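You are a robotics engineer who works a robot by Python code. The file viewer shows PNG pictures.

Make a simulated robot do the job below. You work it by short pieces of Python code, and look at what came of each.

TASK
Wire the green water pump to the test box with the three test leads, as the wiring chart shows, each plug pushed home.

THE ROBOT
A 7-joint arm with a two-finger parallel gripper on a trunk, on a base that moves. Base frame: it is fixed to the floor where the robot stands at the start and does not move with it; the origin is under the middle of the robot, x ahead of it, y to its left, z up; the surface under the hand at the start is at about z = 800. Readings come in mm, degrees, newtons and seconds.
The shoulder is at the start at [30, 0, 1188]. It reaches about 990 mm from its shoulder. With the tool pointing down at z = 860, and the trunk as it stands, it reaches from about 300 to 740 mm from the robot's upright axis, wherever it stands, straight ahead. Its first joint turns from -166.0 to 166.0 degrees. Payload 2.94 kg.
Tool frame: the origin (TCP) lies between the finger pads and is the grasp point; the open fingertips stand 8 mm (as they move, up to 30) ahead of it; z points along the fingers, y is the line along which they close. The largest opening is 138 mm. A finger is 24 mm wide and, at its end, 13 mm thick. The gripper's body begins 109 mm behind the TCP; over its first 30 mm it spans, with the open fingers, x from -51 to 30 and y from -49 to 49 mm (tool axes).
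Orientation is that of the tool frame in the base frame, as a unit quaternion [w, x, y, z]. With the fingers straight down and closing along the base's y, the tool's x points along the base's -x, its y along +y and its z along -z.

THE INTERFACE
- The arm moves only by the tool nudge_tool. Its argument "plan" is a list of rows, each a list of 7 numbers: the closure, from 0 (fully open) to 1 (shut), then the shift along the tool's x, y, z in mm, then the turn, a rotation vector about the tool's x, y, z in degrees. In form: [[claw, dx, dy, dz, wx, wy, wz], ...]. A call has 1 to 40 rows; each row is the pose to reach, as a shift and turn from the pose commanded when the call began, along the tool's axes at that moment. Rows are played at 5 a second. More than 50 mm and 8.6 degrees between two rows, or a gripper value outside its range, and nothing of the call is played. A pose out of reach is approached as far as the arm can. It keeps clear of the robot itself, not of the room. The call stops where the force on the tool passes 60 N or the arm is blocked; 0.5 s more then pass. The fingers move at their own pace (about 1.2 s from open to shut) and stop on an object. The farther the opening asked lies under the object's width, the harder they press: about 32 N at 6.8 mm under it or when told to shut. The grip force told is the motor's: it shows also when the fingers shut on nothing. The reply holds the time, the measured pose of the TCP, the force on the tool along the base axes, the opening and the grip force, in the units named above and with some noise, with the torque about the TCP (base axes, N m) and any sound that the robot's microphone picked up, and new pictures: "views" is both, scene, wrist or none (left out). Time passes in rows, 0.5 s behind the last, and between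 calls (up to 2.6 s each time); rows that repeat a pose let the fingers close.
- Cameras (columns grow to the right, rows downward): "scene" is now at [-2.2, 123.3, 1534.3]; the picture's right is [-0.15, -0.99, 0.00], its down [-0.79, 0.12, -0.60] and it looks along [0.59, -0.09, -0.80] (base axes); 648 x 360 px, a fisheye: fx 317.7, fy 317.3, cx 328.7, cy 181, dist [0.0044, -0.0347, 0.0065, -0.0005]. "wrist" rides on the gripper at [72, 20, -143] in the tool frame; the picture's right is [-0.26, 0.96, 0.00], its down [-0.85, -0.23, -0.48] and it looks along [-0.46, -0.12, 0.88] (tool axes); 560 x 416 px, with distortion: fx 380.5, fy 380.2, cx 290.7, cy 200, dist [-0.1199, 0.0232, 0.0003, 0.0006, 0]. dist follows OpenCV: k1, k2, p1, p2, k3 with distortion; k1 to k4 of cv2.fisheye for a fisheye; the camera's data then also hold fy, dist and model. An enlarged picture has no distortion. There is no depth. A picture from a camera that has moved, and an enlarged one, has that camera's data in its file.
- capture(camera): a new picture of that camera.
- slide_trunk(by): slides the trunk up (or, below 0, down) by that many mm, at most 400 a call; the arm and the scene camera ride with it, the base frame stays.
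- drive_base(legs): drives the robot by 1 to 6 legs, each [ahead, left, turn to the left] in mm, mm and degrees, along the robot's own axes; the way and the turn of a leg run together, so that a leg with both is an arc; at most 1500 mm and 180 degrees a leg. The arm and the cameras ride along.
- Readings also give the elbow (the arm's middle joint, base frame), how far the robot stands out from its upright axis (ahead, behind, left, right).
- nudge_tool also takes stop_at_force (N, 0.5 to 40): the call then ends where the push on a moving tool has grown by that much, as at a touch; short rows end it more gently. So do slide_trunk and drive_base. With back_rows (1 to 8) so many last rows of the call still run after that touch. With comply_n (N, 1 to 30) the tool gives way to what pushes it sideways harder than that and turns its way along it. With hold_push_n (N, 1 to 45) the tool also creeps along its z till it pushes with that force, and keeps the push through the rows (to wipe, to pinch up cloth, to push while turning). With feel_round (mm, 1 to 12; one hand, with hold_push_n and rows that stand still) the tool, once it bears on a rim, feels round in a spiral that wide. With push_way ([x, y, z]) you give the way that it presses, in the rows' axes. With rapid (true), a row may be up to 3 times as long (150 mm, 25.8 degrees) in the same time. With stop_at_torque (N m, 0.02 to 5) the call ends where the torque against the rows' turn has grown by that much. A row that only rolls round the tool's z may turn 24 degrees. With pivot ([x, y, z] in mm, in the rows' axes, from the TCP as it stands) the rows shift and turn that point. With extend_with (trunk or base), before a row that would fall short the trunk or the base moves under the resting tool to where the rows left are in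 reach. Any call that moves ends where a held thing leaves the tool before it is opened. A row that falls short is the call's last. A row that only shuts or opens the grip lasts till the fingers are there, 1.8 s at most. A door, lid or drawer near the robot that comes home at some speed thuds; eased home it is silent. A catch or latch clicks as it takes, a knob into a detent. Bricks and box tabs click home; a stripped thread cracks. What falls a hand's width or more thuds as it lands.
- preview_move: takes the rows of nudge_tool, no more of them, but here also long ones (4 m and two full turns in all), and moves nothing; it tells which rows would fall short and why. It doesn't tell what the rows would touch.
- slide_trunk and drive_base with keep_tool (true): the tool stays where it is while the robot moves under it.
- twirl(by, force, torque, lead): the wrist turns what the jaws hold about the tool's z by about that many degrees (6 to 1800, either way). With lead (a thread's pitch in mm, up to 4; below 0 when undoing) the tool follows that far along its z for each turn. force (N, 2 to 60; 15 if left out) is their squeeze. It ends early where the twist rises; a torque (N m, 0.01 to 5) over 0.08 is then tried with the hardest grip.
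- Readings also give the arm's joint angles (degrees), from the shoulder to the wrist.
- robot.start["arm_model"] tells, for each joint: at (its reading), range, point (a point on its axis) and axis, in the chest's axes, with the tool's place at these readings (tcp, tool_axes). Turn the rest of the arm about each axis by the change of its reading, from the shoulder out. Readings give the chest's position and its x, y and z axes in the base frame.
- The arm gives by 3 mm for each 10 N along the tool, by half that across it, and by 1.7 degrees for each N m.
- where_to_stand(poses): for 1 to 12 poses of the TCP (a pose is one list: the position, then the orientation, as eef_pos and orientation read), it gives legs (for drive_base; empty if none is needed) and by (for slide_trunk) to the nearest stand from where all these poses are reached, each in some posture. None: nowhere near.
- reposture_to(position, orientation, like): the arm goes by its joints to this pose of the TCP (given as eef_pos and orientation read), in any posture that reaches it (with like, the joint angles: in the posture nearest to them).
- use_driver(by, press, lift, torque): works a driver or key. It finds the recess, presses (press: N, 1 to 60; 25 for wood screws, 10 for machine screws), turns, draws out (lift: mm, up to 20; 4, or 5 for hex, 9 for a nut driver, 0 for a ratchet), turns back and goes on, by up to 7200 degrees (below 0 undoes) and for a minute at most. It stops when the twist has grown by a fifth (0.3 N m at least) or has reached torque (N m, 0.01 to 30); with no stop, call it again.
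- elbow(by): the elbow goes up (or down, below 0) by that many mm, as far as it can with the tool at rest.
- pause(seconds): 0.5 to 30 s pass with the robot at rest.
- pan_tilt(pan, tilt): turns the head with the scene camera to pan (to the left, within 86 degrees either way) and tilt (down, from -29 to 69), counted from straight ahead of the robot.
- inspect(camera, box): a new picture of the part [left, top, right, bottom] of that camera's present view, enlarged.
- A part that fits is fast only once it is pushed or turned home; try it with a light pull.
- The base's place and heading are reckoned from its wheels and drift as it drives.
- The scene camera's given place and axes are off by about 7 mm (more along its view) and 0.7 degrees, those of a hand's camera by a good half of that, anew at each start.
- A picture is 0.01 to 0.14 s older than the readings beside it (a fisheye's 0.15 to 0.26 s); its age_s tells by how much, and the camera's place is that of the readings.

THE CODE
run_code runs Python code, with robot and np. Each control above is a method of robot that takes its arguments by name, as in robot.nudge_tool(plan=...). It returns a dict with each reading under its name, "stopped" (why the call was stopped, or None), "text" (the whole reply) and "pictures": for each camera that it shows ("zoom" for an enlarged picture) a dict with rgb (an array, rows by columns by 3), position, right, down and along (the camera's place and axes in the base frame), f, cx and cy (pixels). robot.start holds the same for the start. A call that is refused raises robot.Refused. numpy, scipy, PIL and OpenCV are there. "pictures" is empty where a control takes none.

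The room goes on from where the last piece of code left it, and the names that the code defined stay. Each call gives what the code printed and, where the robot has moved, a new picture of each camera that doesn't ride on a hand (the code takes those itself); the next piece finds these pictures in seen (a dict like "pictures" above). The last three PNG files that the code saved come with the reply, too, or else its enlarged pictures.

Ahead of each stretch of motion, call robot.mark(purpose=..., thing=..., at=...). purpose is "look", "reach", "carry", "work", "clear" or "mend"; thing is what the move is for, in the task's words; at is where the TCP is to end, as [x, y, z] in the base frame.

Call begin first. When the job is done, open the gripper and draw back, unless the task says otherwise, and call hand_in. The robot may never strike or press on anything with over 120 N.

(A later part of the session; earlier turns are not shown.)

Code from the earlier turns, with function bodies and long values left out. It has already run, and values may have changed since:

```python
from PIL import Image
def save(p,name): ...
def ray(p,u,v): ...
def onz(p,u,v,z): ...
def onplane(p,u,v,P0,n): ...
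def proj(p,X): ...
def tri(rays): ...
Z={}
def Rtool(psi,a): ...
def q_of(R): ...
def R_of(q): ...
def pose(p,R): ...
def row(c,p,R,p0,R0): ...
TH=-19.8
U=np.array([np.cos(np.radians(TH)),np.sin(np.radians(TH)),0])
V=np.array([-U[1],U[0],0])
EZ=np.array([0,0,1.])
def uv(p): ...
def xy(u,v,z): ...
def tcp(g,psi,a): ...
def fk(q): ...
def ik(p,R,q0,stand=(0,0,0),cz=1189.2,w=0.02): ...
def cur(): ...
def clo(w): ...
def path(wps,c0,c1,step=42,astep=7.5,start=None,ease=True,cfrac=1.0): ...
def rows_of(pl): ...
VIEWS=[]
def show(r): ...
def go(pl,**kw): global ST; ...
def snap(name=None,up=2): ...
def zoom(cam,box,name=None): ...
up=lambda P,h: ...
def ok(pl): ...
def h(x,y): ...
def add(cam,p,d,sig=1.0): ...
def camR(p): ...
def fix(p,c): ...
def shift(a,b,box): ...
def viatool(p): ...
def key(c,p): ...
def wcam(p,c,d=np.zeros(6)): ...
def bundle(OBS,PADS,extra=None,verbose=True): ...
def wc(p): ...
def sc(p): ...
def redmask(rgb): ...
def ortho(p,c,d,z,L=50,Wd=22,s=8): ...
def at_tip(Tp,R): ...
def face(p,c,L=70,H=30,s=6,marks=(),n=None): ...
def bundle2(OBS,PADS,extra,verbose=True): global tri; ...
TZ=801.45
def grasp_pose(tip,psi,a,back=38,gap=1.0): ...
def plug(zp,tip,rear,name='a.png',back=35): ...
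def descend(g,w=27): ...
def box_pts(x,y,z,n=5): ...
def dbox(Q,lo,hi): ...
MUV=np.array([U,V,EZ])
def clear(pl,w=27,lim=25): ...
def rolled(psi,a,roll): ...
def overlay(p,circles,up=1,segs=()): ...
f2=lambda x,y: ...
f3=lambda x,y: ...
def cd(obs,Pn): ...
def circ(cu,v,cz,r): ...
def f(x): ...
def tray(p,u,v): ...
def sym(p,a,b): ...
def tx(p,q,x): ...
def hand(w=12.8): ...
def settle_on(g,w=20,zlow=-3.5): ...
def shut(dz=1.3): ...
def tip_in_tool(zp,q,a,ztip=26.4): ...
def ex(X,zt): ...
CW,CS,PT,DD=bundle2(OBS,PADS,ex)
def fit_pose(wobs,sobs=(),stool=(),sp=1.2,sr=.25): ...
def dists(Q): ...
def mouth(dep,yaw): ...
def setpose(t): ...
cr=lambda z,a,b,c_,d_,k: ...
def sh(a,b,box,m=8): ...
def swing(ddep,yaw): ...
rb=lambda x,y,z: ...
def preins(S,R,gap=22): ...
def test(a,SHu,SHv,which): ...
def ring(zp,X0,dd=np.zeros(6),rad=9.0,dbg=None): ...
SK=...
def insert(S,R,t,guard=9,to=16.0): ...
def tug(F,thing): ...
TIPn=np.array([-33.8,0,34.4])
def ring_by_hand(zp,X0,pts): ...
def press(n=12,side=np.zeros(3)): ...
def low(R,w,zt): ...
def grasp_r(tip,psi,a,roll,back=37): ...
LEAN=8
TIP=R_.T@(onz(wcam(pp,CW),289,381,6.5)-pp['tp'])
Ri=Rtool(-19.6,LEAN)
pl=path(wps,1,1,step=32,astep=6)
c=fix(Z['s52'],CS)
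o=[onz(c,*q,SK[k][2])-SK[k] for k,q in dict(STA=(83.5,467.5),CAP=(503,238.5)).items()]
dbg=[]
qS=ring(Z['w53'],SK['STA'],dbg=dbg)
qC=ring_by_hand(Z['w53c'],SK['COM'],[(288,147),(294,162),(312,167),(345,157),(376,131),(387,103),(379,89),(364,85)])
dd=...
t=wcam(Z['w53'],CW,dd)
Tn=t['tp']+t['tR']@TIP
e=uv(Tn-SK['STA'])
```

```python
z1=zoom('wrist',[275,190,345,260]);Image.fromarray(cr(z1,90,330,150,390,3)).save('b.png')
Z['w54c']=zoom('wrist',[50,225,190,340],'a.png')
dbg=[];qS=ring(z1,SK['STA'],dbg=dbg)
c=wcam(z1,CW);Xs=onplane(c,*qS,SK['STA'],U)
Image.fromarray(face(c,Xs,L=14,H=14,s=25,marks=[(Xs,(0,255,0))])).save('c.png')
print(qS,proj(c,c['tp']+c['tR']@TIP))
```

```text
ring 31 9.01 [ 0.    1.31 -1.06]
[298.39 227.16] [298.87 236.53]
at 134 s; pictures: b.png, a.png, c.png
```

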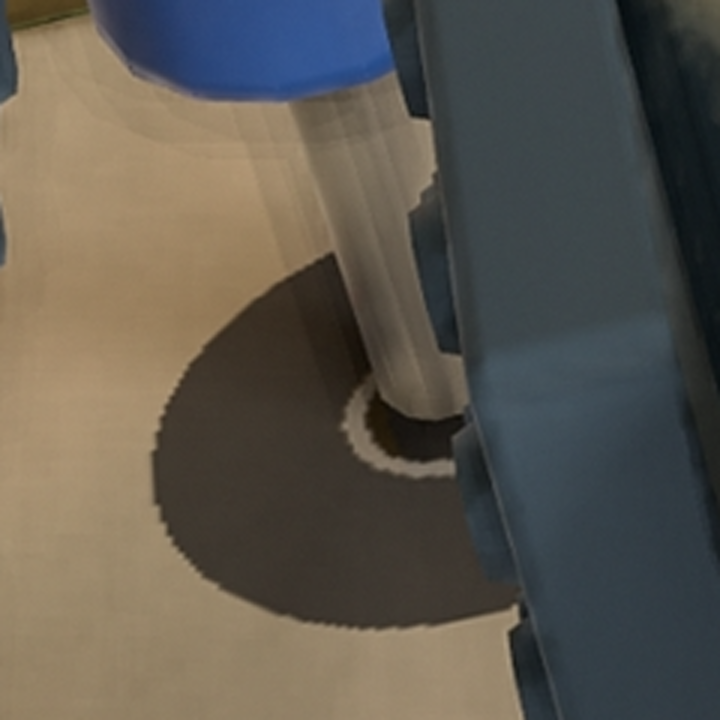

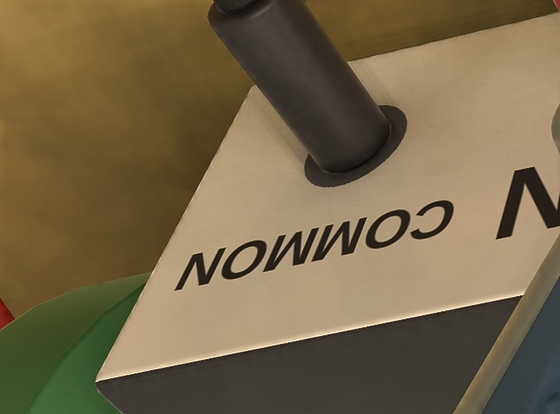

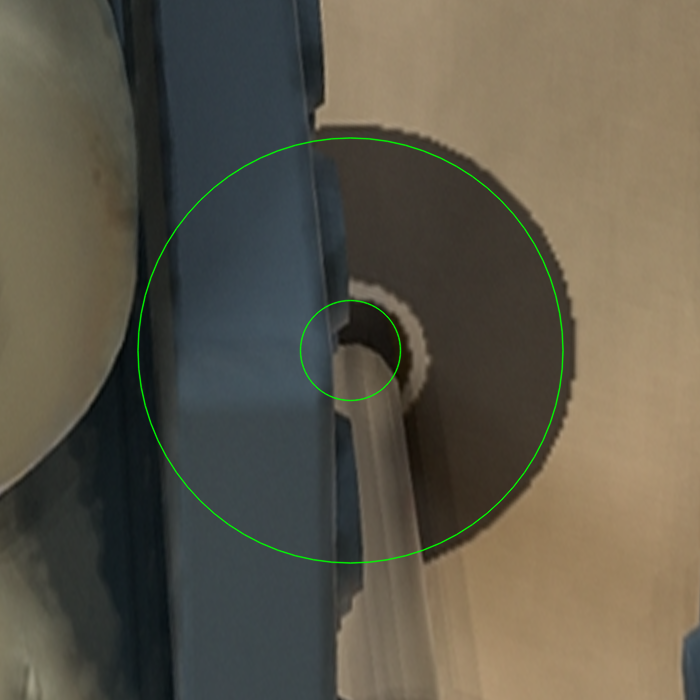

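```python
p,R=cur();sd=xy(0,0.4,1.1)
pl=[(1,p+sd+s*U,R) for s in(-1,0,1.5,3.5,6,9,12,14)]
r=go(pl,stop_at_force=8);print(np.array(r['wrist_force'])@MUV.T,uv(cur()[0]-p))
Z['w55']=zoom('wrist',[215,100,405,241],'b.png')
```

```text
t 135.8 stop None p [475.3 362.6 884.5] uv [324.37 502.17 884.5 ] psi -19.6 lean 8.0 roll -0.4 F [-6.3, 3.0, 3.4] w 13.0 32.0 q [-50.2, 43.2, -5.2, 103.9, -5.3, 27.9, 51.6]
["joints allow a turn about the tool's z of: [170.0, -270.0]"]
[-6.94  0.69  3.4 ] [ 9.94 -1.63  2.  ]
at 136 s; pictures: scene, b.png
```

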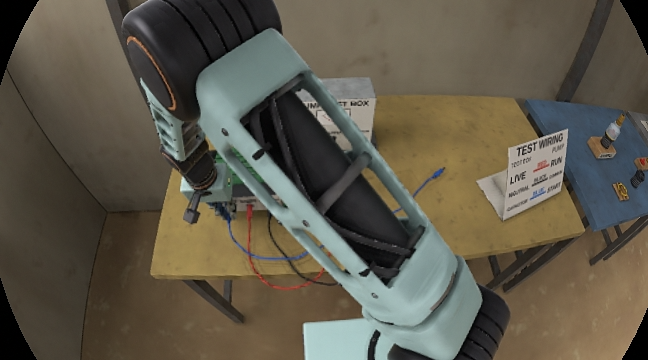

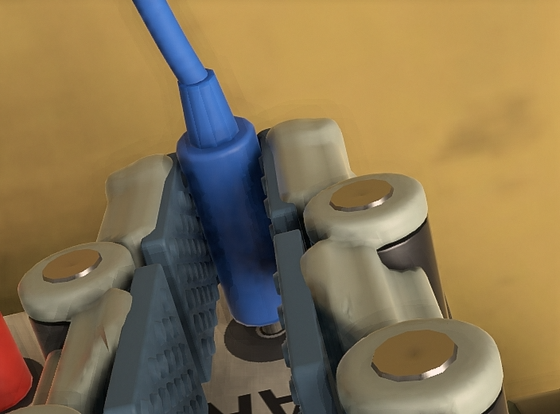

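```python
r,F=press(10,xy(0,0,.5))
za=zoom('wrist',[265,170,355,237],'a.png')
if 'snap' in r['text'] and not r['stopped']:
    F[0]-=1.0;tug(F,'blue plug in START');zb=zoom('wrist',[265,170,355,237],'b.png')
Z['s56']=zoom('scene',[405,145,465,205],'c.png')
```

```text
t 137.2 stop None p [481.6 362.1 885. ] uv [330.47 503.83 885.  ] psi -19.8 lean 7.7 roll -0.5 F [-12.5, 5.1, 3.8] w 13.0 31.9 q [-49.1, 43.8, -4.7, 102.6, -5.1, 29.0, 50.7]
["joints allow a turn about the tool's z of: [170.0, -270.0]", 'heard: snap']
F [-13.49   0.56   3.8 ]
t 138.2 stop None p [481.3 362.2 884.6] uv [330.16 503.82 884.6 ] psi -19.9 lean 8.2 roll -0.3 F [2.5, -0.7, 1.8] w 13.0 32.0 q [-50.1, 43.5, -5.4, 103.5, -5.4, 27.8, 51.6]
['mean force: [1.52, -0.49, 1.4]', "joints allow a turn about the tool's z of: [170.0, -270.0]"]
F [2.59 0.19 1.8 ] moved [-0.32 -0.01 -0.4 ]
at 138 s; pictures: scene, a.png, b.png, c.png
```

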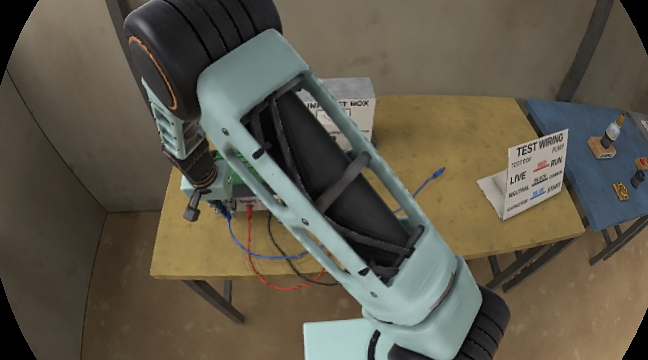

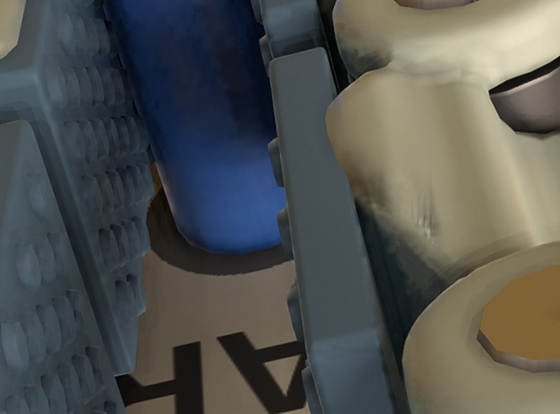

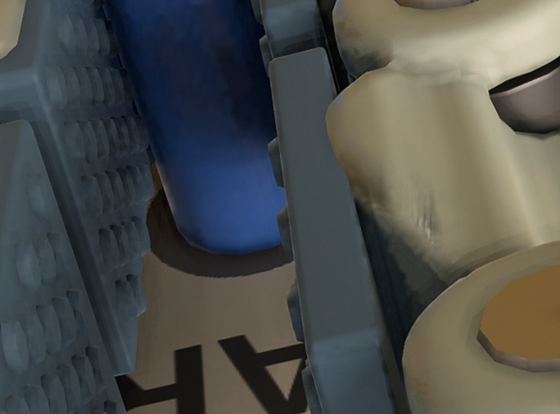

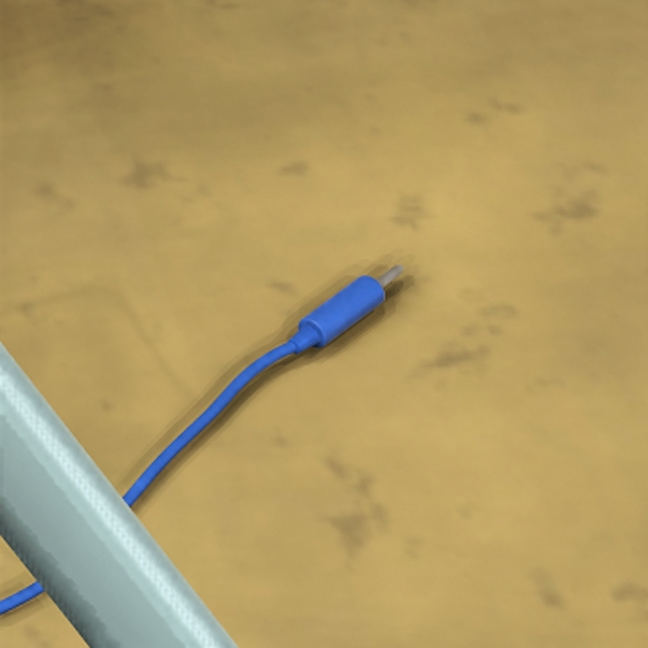

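```python
c=fix(Z['s56'],CS);T=onz(c,403,267,TZ+6.5);Bk=onz(c,294,346,TZ+6.5);d=(T-Bk)/np.linalg.norm(T-Bk);psi=np.degrees(np.arctan2(d[1],d[0]));print(uv(T),np.linalg.norm(T-Bk),psi)
gK=grasp_pose(T,psi,18,back=35,gap=0);print(uv(gK[0]))
p,R=cur()
wps=[(p+xy(-10,-2,58),R),(xy(318,350,975),Rtool(-32,11)),(xy(375,100,950),Rtool(-58,16)),(gK[0]-18*d+[0,0,50],gK[1])]
pl=[(clo(28),p,R)]+path(wps,clo(28),clo(30),step=38)
Rn=Rtool(TH,18)
chk=path([gK,(gK[0]+[0,0,60],gK[1]),(SK['CAP']-20*U-Rn@TIPn,Rn),(SK['CAP']+19*U-Rn@TIPn,Rn)],1,1,step=80,astep=15,start=wps[-1],ease=False)
print(len(pl),clear(pl,30,30))
if ok(pl+chk):
    robot.mark(purpose='clear',thing='blue plug in pump socket START',at=[float(v) for v in wps[0][0]])
    go(pl[:1])
    robot.mark(purpose='reach',thing='blue test lead, second plug',at=[float(v) for v in gK[0]])
    go(path(wps,clo(28),clo(30),step=38))
    Z['w57']=zoom('wrist',[205,60,415,216],'b.png');Z['s57']=zoom('scene',[185,110,415,320],'c.png')
    Image.fromarray(ortho(wcam(Z['w57'],CW),T-35*d,d,TZ+6.5)).save('a.png')
```

```text
[ 479.26 -111.13  807.95] 61.99991279219914 -76.34491720350213
[455.75 -75.56 831.45]
21 {('finger', 'term'): (6.9, 1)}
t 138.8 stop None p [479.6 361.7 883.4] uv [328.72 502.78 883.4 ] psi -19.9 lean 8.3 roll -0.3 F [-1.1, -0.2, 0.5] w 27.5 0.0 q [-50.3, 43.4, -5.5, 103.7, -5.5, 27.6, 51.7]
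['mean force: [1.1, -0.57, 0.75]', "joints allow a turn about the tool's z of: [170.0, -270.0]"]
t 143.5 stop None p [ 400.9 -209.3  880.8] uv [448.1  -61.13 880.8 ] psi -76.3 lean 17.8 roll 0.1 F [0.4, 0.2, -0.4] w 28.7 0.1 q [3.1, 44.6, -18.3, 108.0, 3.4, 15.5, 39.0]
["joints allow a turn about the tool's z of: [190.0, -270.0]"]
at 144 s; pictures: scene, b.png, c.png, a.png
```

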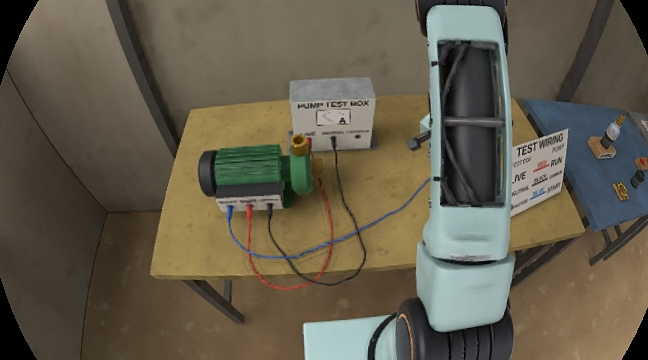

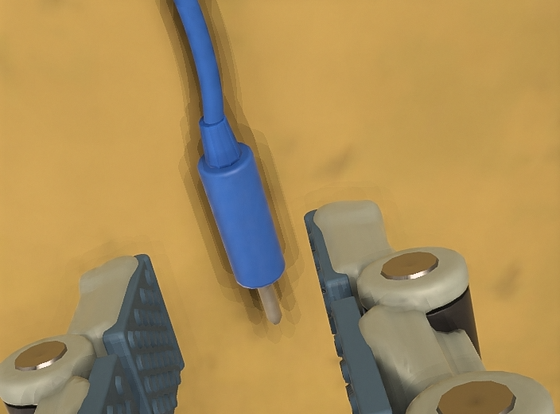

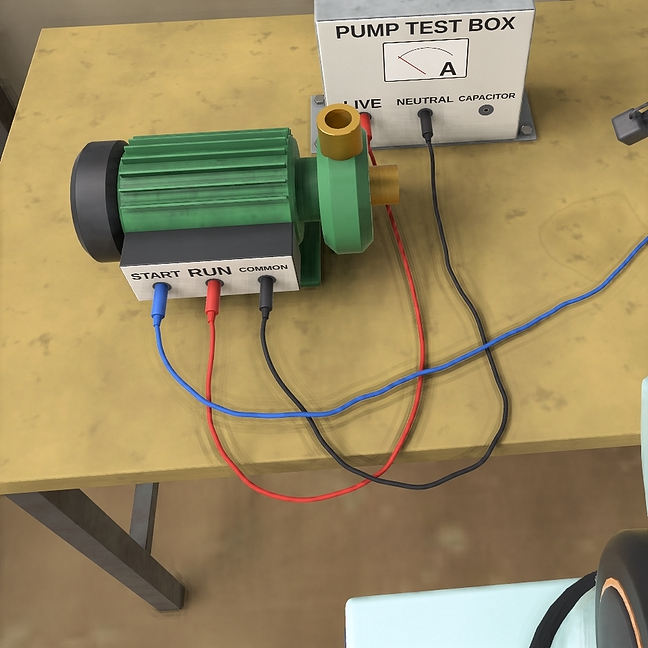

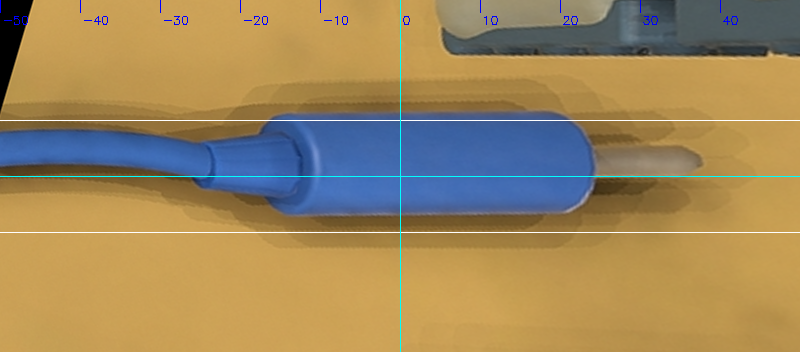

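```python
T=T+2.8*d+1.8*gK[1][:,1];psi+=0.3;d=Rtool(psi,90)[:,2];gK=grasp_pose(T,psi,18,back=35,gap=0)
pl=path([(gK[0]+[0,0,22],gK[1]),(gK[0]+[0,0,6],gK[1])],clo(29),clo(26),step=20)
if ok(pl):
    go(pl);Z['w58']=zoom('wrist',[215,100,405,241],'b.png')
    Image.fromarray(ortho(wcam(Z['w58'],CW),T-35*d,d,TZ+6.5)).save('c.png')
```

```text
t 145.3 stop None p [ 404.8 -227.6  838.4] uv [457.97 -77.02 838.4 ] psi -75.7 lean 17.9 roll -0.1 F [0.0, -0.3, 0.2] w 26.1 0.2 q [6.5, 51.4, -16.2, 103.4, 3.8, 12.8, 37.6]
["joints allow a turn about the tool's z of: [190.0, -270.0]"]
at 145 s; pictures: scene, b.png, c.png
```

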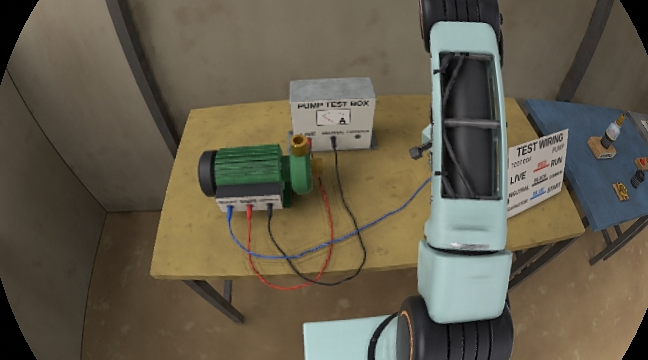

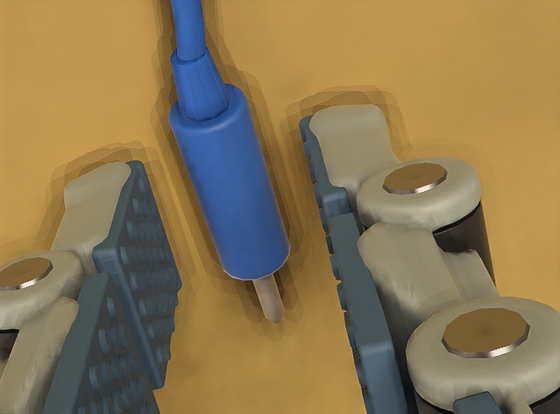

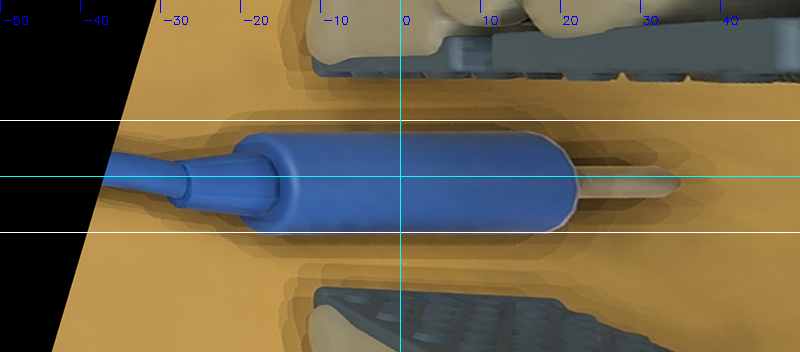

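```python
g=grasp_pose(T-0.8*gK[1][:,1],psi,18,back=35,gap=0)
r=settle_on(g)
Z['w59']=zoom('wrist',[215,100,405,241],'a.png')
if r['stopped']:
    shut(1.4);Z['w60']=zoom('wrist',[215,100,405,241],'b.png')
```

```text
t 147.1 stop stopped in row 6: the force on the tool changed by as much as was asked; the commanded pose now lies on the row's line, as far along as the tool got p [ 403.2 -226.7  832. ] uv [456.16 -76.72 832.  ] psi -76.2 lean 18.3 roll -0.1 F [0.3, -0.4, 0.3] w 19.9 0.0 q [6.0, 52.3, -16.5, 103.5, 4.2, 11.7, 38.2]
["joints allow a turn about the tool's z of: [190.0, -270.0]", "stopped in row 6: the force on the tool changed by as much as was asked; the commanded pose now lies on the row's line, as far along as the tool got"]
t 147.7 stop None p [ 404.  -228.6  831.3] uv [457.55 -78.24 831.3 ] psi -76.2 lean 18.3 roll -0.1 F [-0.6, 0.4, 0.4] w 12.9 31.8 q [6.0, 52.4, -16.5, 103.4, 4.2, 11.6, 38.3]
['mean force: [-0.61, 0.05, 1.14]', "joints allow a turn about the tool's z of: [190.0, -270.0]"]
at 148 s; pictures: scene, a.png, b.png
```

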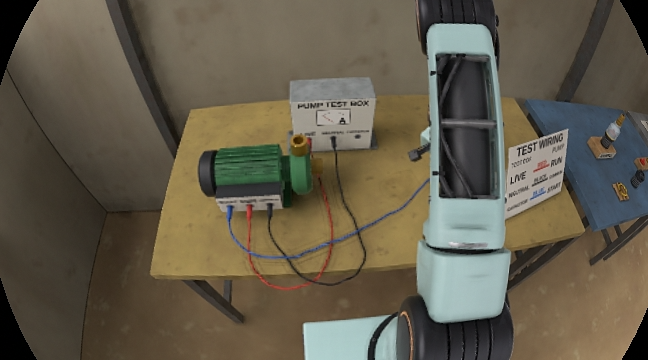

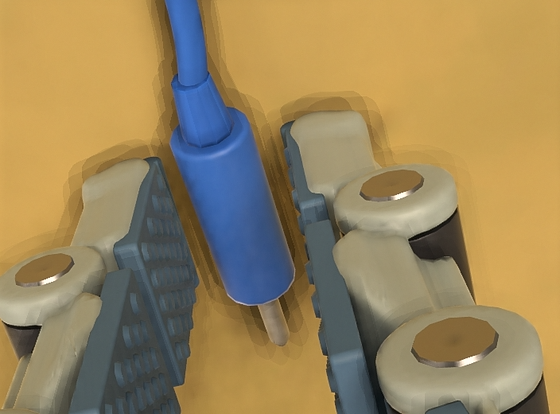

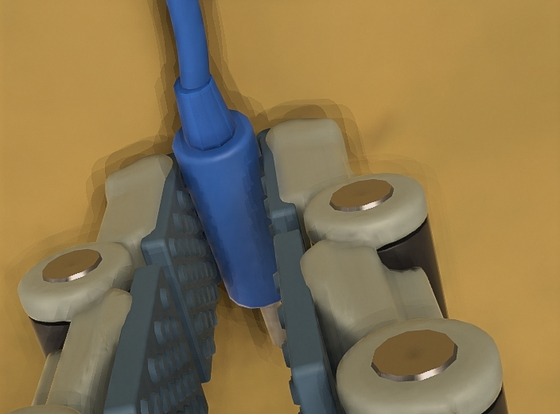

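```python
LEAN=18;TIP=tip_in_tool(Z['w60'],(284,348),LEAN,26.5);print(TIP);TIP[1]=0.0
TIP=TIP+1.7*np.array([-.52,0,.85])
Ri=Rtool(TH,LEAN);pre=at_tip(SK['CAP']-8*U+1.8*V,Ri);p,R=cur()
wps=[(p+xy(1,4,30),R),(xy(478,20,888),Rtool(-54,LEAN)),(pre+xy(-14,-30,3),Rtool(TH-5,LEAN)),(pre,Ri)]
pl=path(wps,1,1,step=24,astep=5);print(len(pl),clear(pl+[(1,at_tip(SK['CAP']+19*U,Ri),Ri)],13,30))
robot.mark(purpose='carry',thing='blue test lead, plug to test box socket CAPACITOR',at=[float(v) for v in pre])
if ok(pl):
    go(pl);snap('a.png');Z['w61']=zoom('wrist',[215,150,415,298],'b.png');Z['w61p']=zoom('wrist',[215,100,405,241],'c.png')
    Z['w61n']=zoom('wrist',[390,160,500,242])
```

```text
[-32.71   0.38  34.19]
15 {('finger', 'table'): (11.1, 1), ('body', 'box'): (9.0, 16), ('finger', 'box'): (3.8, 16)}
t 151.2 stop None p [542.4 -31.8 881.1] uv [521.11 153.81 881.1 ] psi -20.2 lean 18.0 roll 0.0 F [0.4, 0.3, -0.4] w 12.9 32.0 q [2.9, 44.4, 3.8, 104.6, -11.5, 13.4, 11.1]
["joints allow a turn about the tool's z of: [230.0, -230.0]"]
at 151 s; pictures: scene, a.png, b.png, c.png
```

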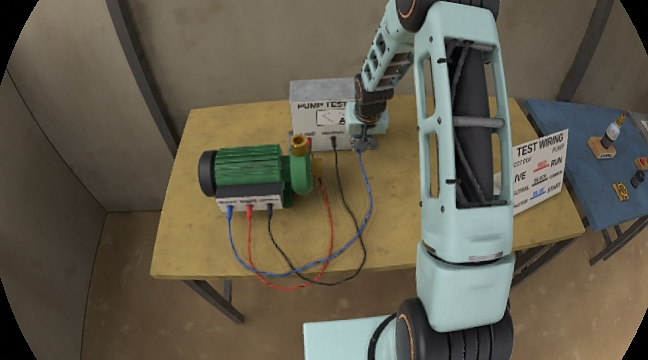

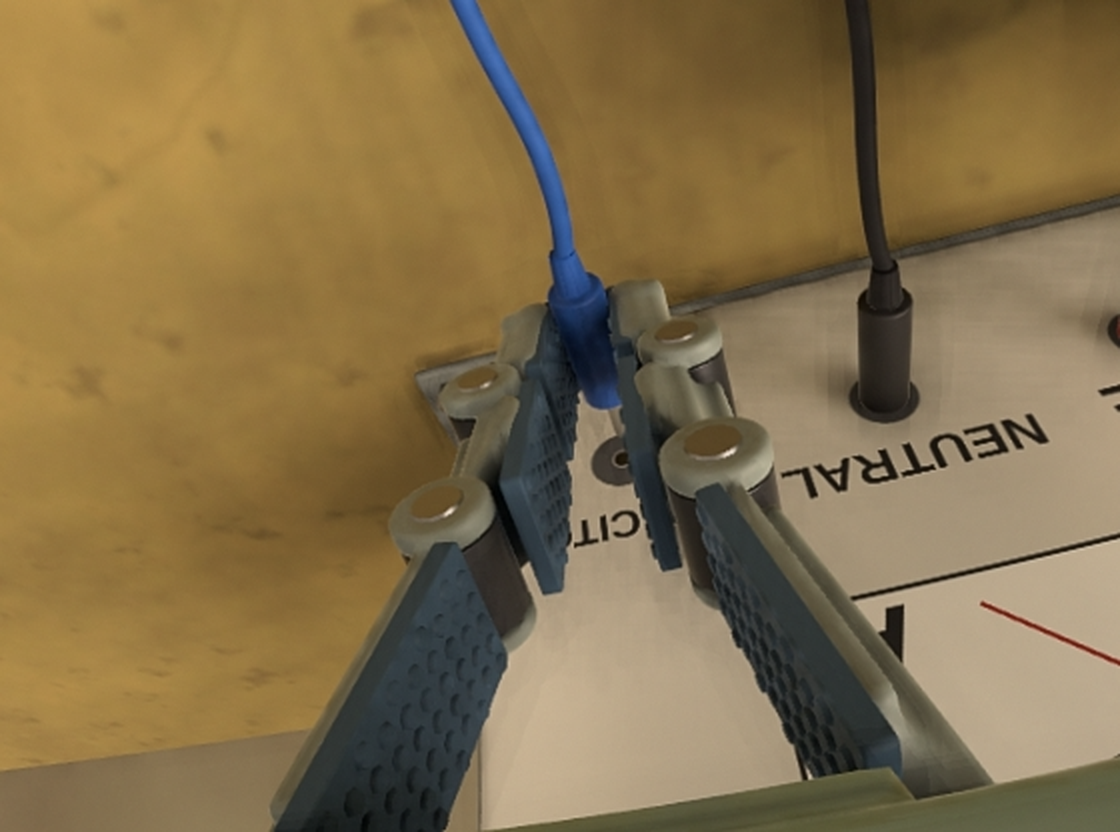

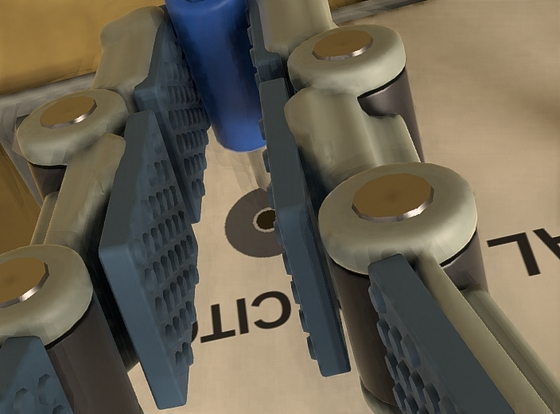

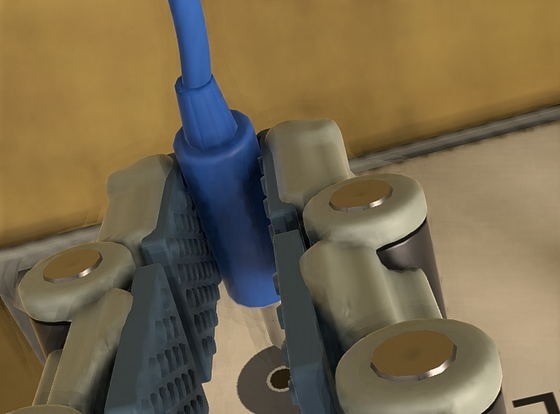

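```python
save(Z['w61n'],'a.png')
dbg=[];qC=ring(Z['w61'],SK['CAP'],dbg=dbg)
try: qN=ring(Z['w61n'],SK['NEU']+1.5*V,dbg=dbg)
except Exception as e: print(e);qN=None
Image.fromarray(np.hstack(dbg)).save('b.png')
```

```text
ring 37 9.09 [-0.    1.33 -1.56]
ring 46 9.2 [ 0.    0.52 -1.96]
at 151 s; pictures: a.png, b.png
```

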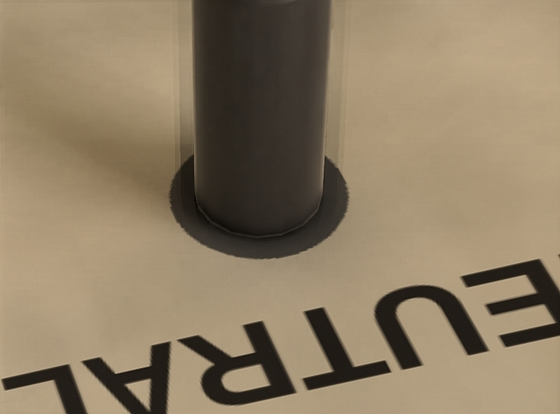

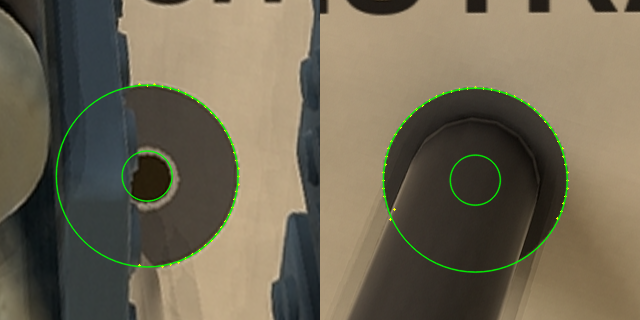

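```python
dd=fit_pose([(Z['w61'],SK['CAP'],qC,.7),(Z['w61n'],SK['NEU'],qN,1.5),(VIEWS[-1],PT['nB'],h(981,603),.7)],sp=1.5,sr=.2);t=wcam(Z['w61'],CW,dd);Tn=t['tp']+t['tR']@TIP;e=uv(Tn-SK['CAP']);print(e)
if abs(e[1])<3.5 and abs(e[2])<3:
    robot.mark(purpose='work',thing='blue plug into test box socket CAPACITOR',at=[float(v) for v in at_tip(SK['CAP']+19*U,Ri)])
    r=insert(SK['CAP']+0.2*EZ,Rtool(TH,LEAN),t,guard=8,to=15)
    Z['w62']=zoom('wrist',[215,100,405,241],'b.png')
```

```text
fit [ 0.49 -1.74  0.87 -0.1   0.07  0.18] res [ 0.4 -0.6 -0.7  0.   0.3  1.4]
[-7.22  1.83 -1.19]
t 153.5 stop None p [560.8 -40.4 883.9] uv [541.33 151.95 883.9 ] psi -19.7 lean 17.6 roll 0.1 F [-4.8, 1.6, 1.3] w 12.9 32.0 q [4.0, 46.2, 5.0, 99.9, -11.5, 16.6, 9.8]
["joints allow a turn about the tool's z of: [220.0, -230.0]"]
F [-5.06 -0.12  1.3 ] depth 11.987376535167696
at 153 s; pictures: scene, b.png
```

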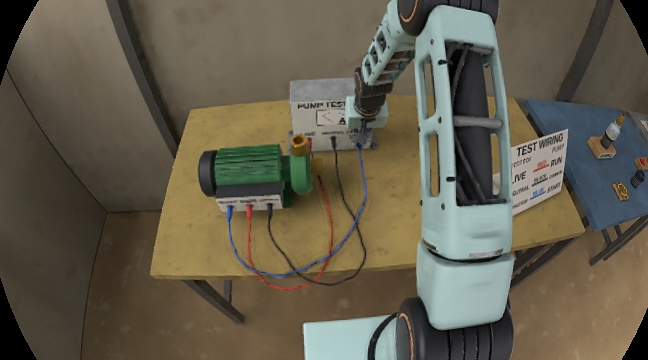

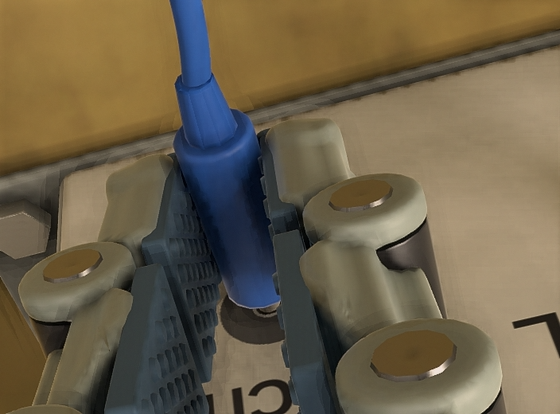

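```python
p,R=cur();r=go([(1,p+s*U,R) for s in (2,4,6,8,9.5,11)],stop_at_force=26);F=np.array(r['wrist_force'])@MUV.T;print(F)
za=zoom('wrist',[265,170,355,237],'a.png')
if 'snap' in r['text'] and not r['stopped']:
    F[0]-=1.2;tug(F,'blue plug in CAPACITOR');zb=zoom('wrist',[265,170,355,237],'b.png')
```

```text
t 155.0 stop None p [568.1 -42.5 884.9] uv [548.91 152.45 884.9 ] psi -19.6 lean 16.9 roll 0.1 F [-14.1, 4.2, 2.4] w 12.9 31.4 q [4.2, 47.4, 5.3, 97.4, -11.4, 18.9, 9.5]
["joints allow a turn about the tool's z of: [220.0, -220.0]", 'heard: snap']
[-14.69  -0.82   2.4 ]
t 156.1 stop None p [567.6 -42.4 884.9] uv [548.41 152.37 884.9 ] psi -19.7 lean 18.1 roll 0.1 F [3.0, -0.4, -0.2] w 12.9 32.0 q [3.9, 46.6, 4.9, 99.3, -11.5, 16.3, 9.8]
['mean force: [2.83, -1.11, -0.95]', "joints allow a turn about the tool's z of: [220.0, -230.0]"]
F [ 2.96  0.64 -0.2 ] moved [-0.5  -0.08  0.  ]
at 156 s; pictures: scene, a.png, b.png
```

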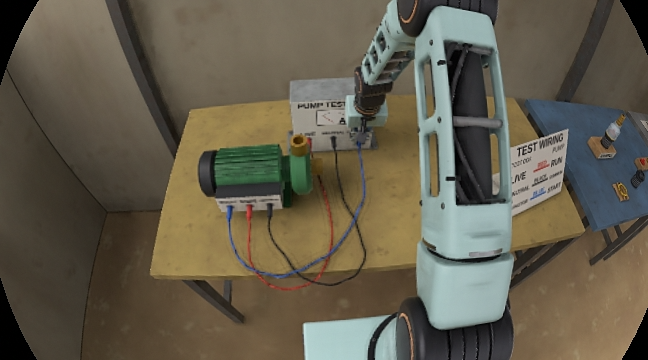

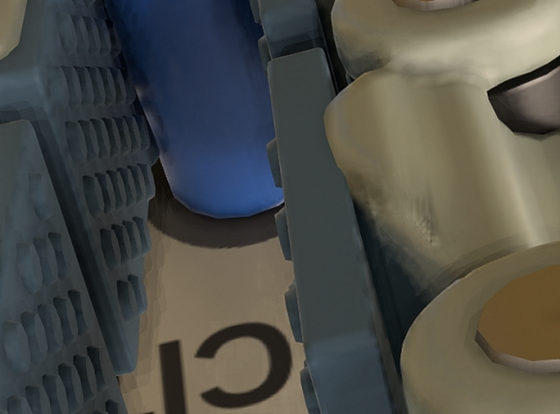

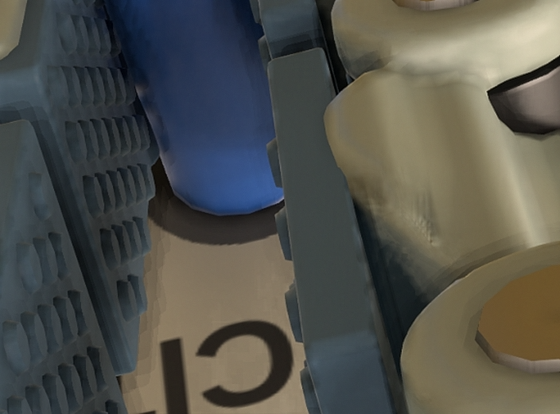

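```python
p,R=cur()
wps=[(p-50*R[:,2],R),(xy(450,70,1030),Rtool(-12,14))]
pth=path(wps,clo(28),clo(28),step=32);n=len(pth)
pl=[(clo(28),p,R)]+[(clo(28)*(1 if i<3 else max(0,1-(i-2)/(n-3))),a,b) for i,(c_,a,b) in enumerate(pth)]
print(len(pl),clear(pl[5:],138,25))
robot.mark(purpose='clear',thing='blue plug in test box socket CAPACITOR',at=[float(v) for v in wps[-1][0]])
if ok(pl):
    go(pl);snap('c.png')
    zoom('scene',[285,105,385,205],'a.png');zoom('scene',[210,170,290,250],'b.png')
```

```text
10 {}
t 158.8 stop None p [ 444.3  -85.7 1029. ] uv [ 447.06   69.87 1029.  ] psi -11.8 lean 13.8 roll 0.0 F [-0.5, 0.1, 0.6] w 137.7 0.1 q [27.0, 22.3, 17.7, 112.6, -4.1, 32.9, -15.6]
["joints allow a turn about the tool's z of: [240.0, -200.0]"]
at 159 s; pictures: scene, c.png, a.png, b.png
```

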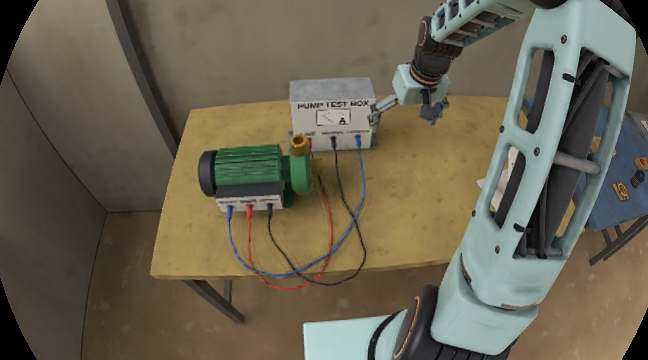

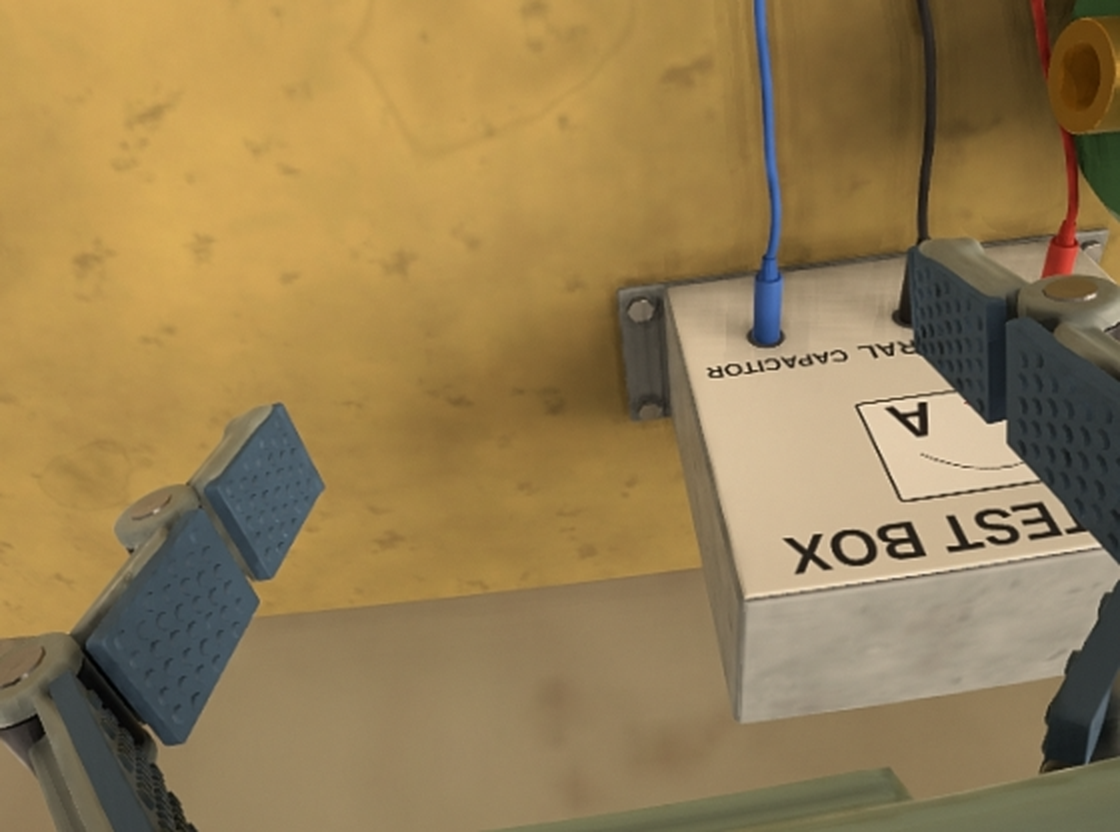

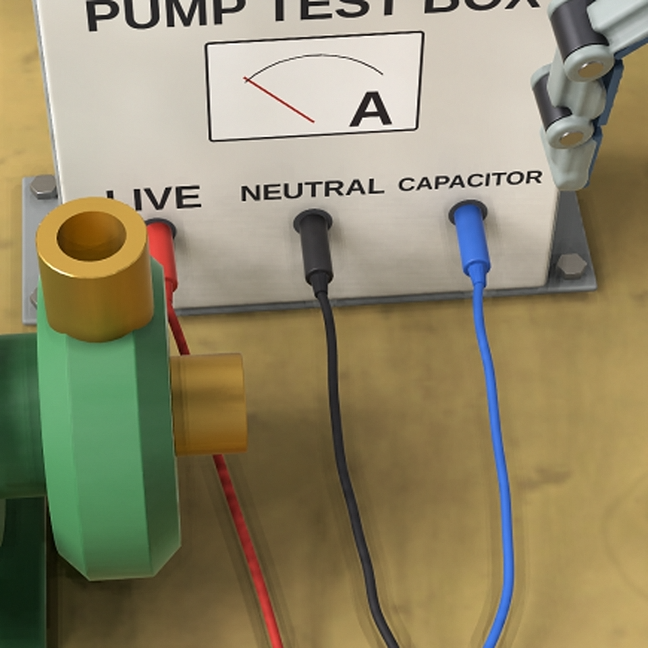

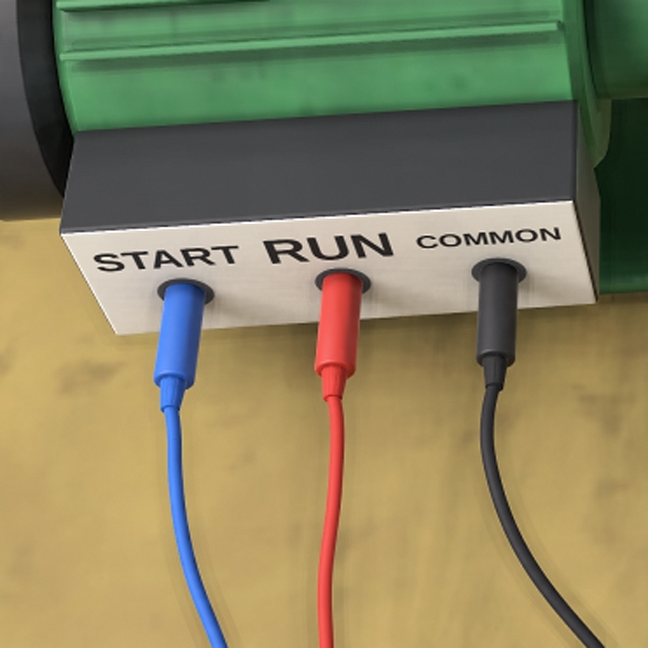

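Request:
hand_in()

```text
Handed in.
```

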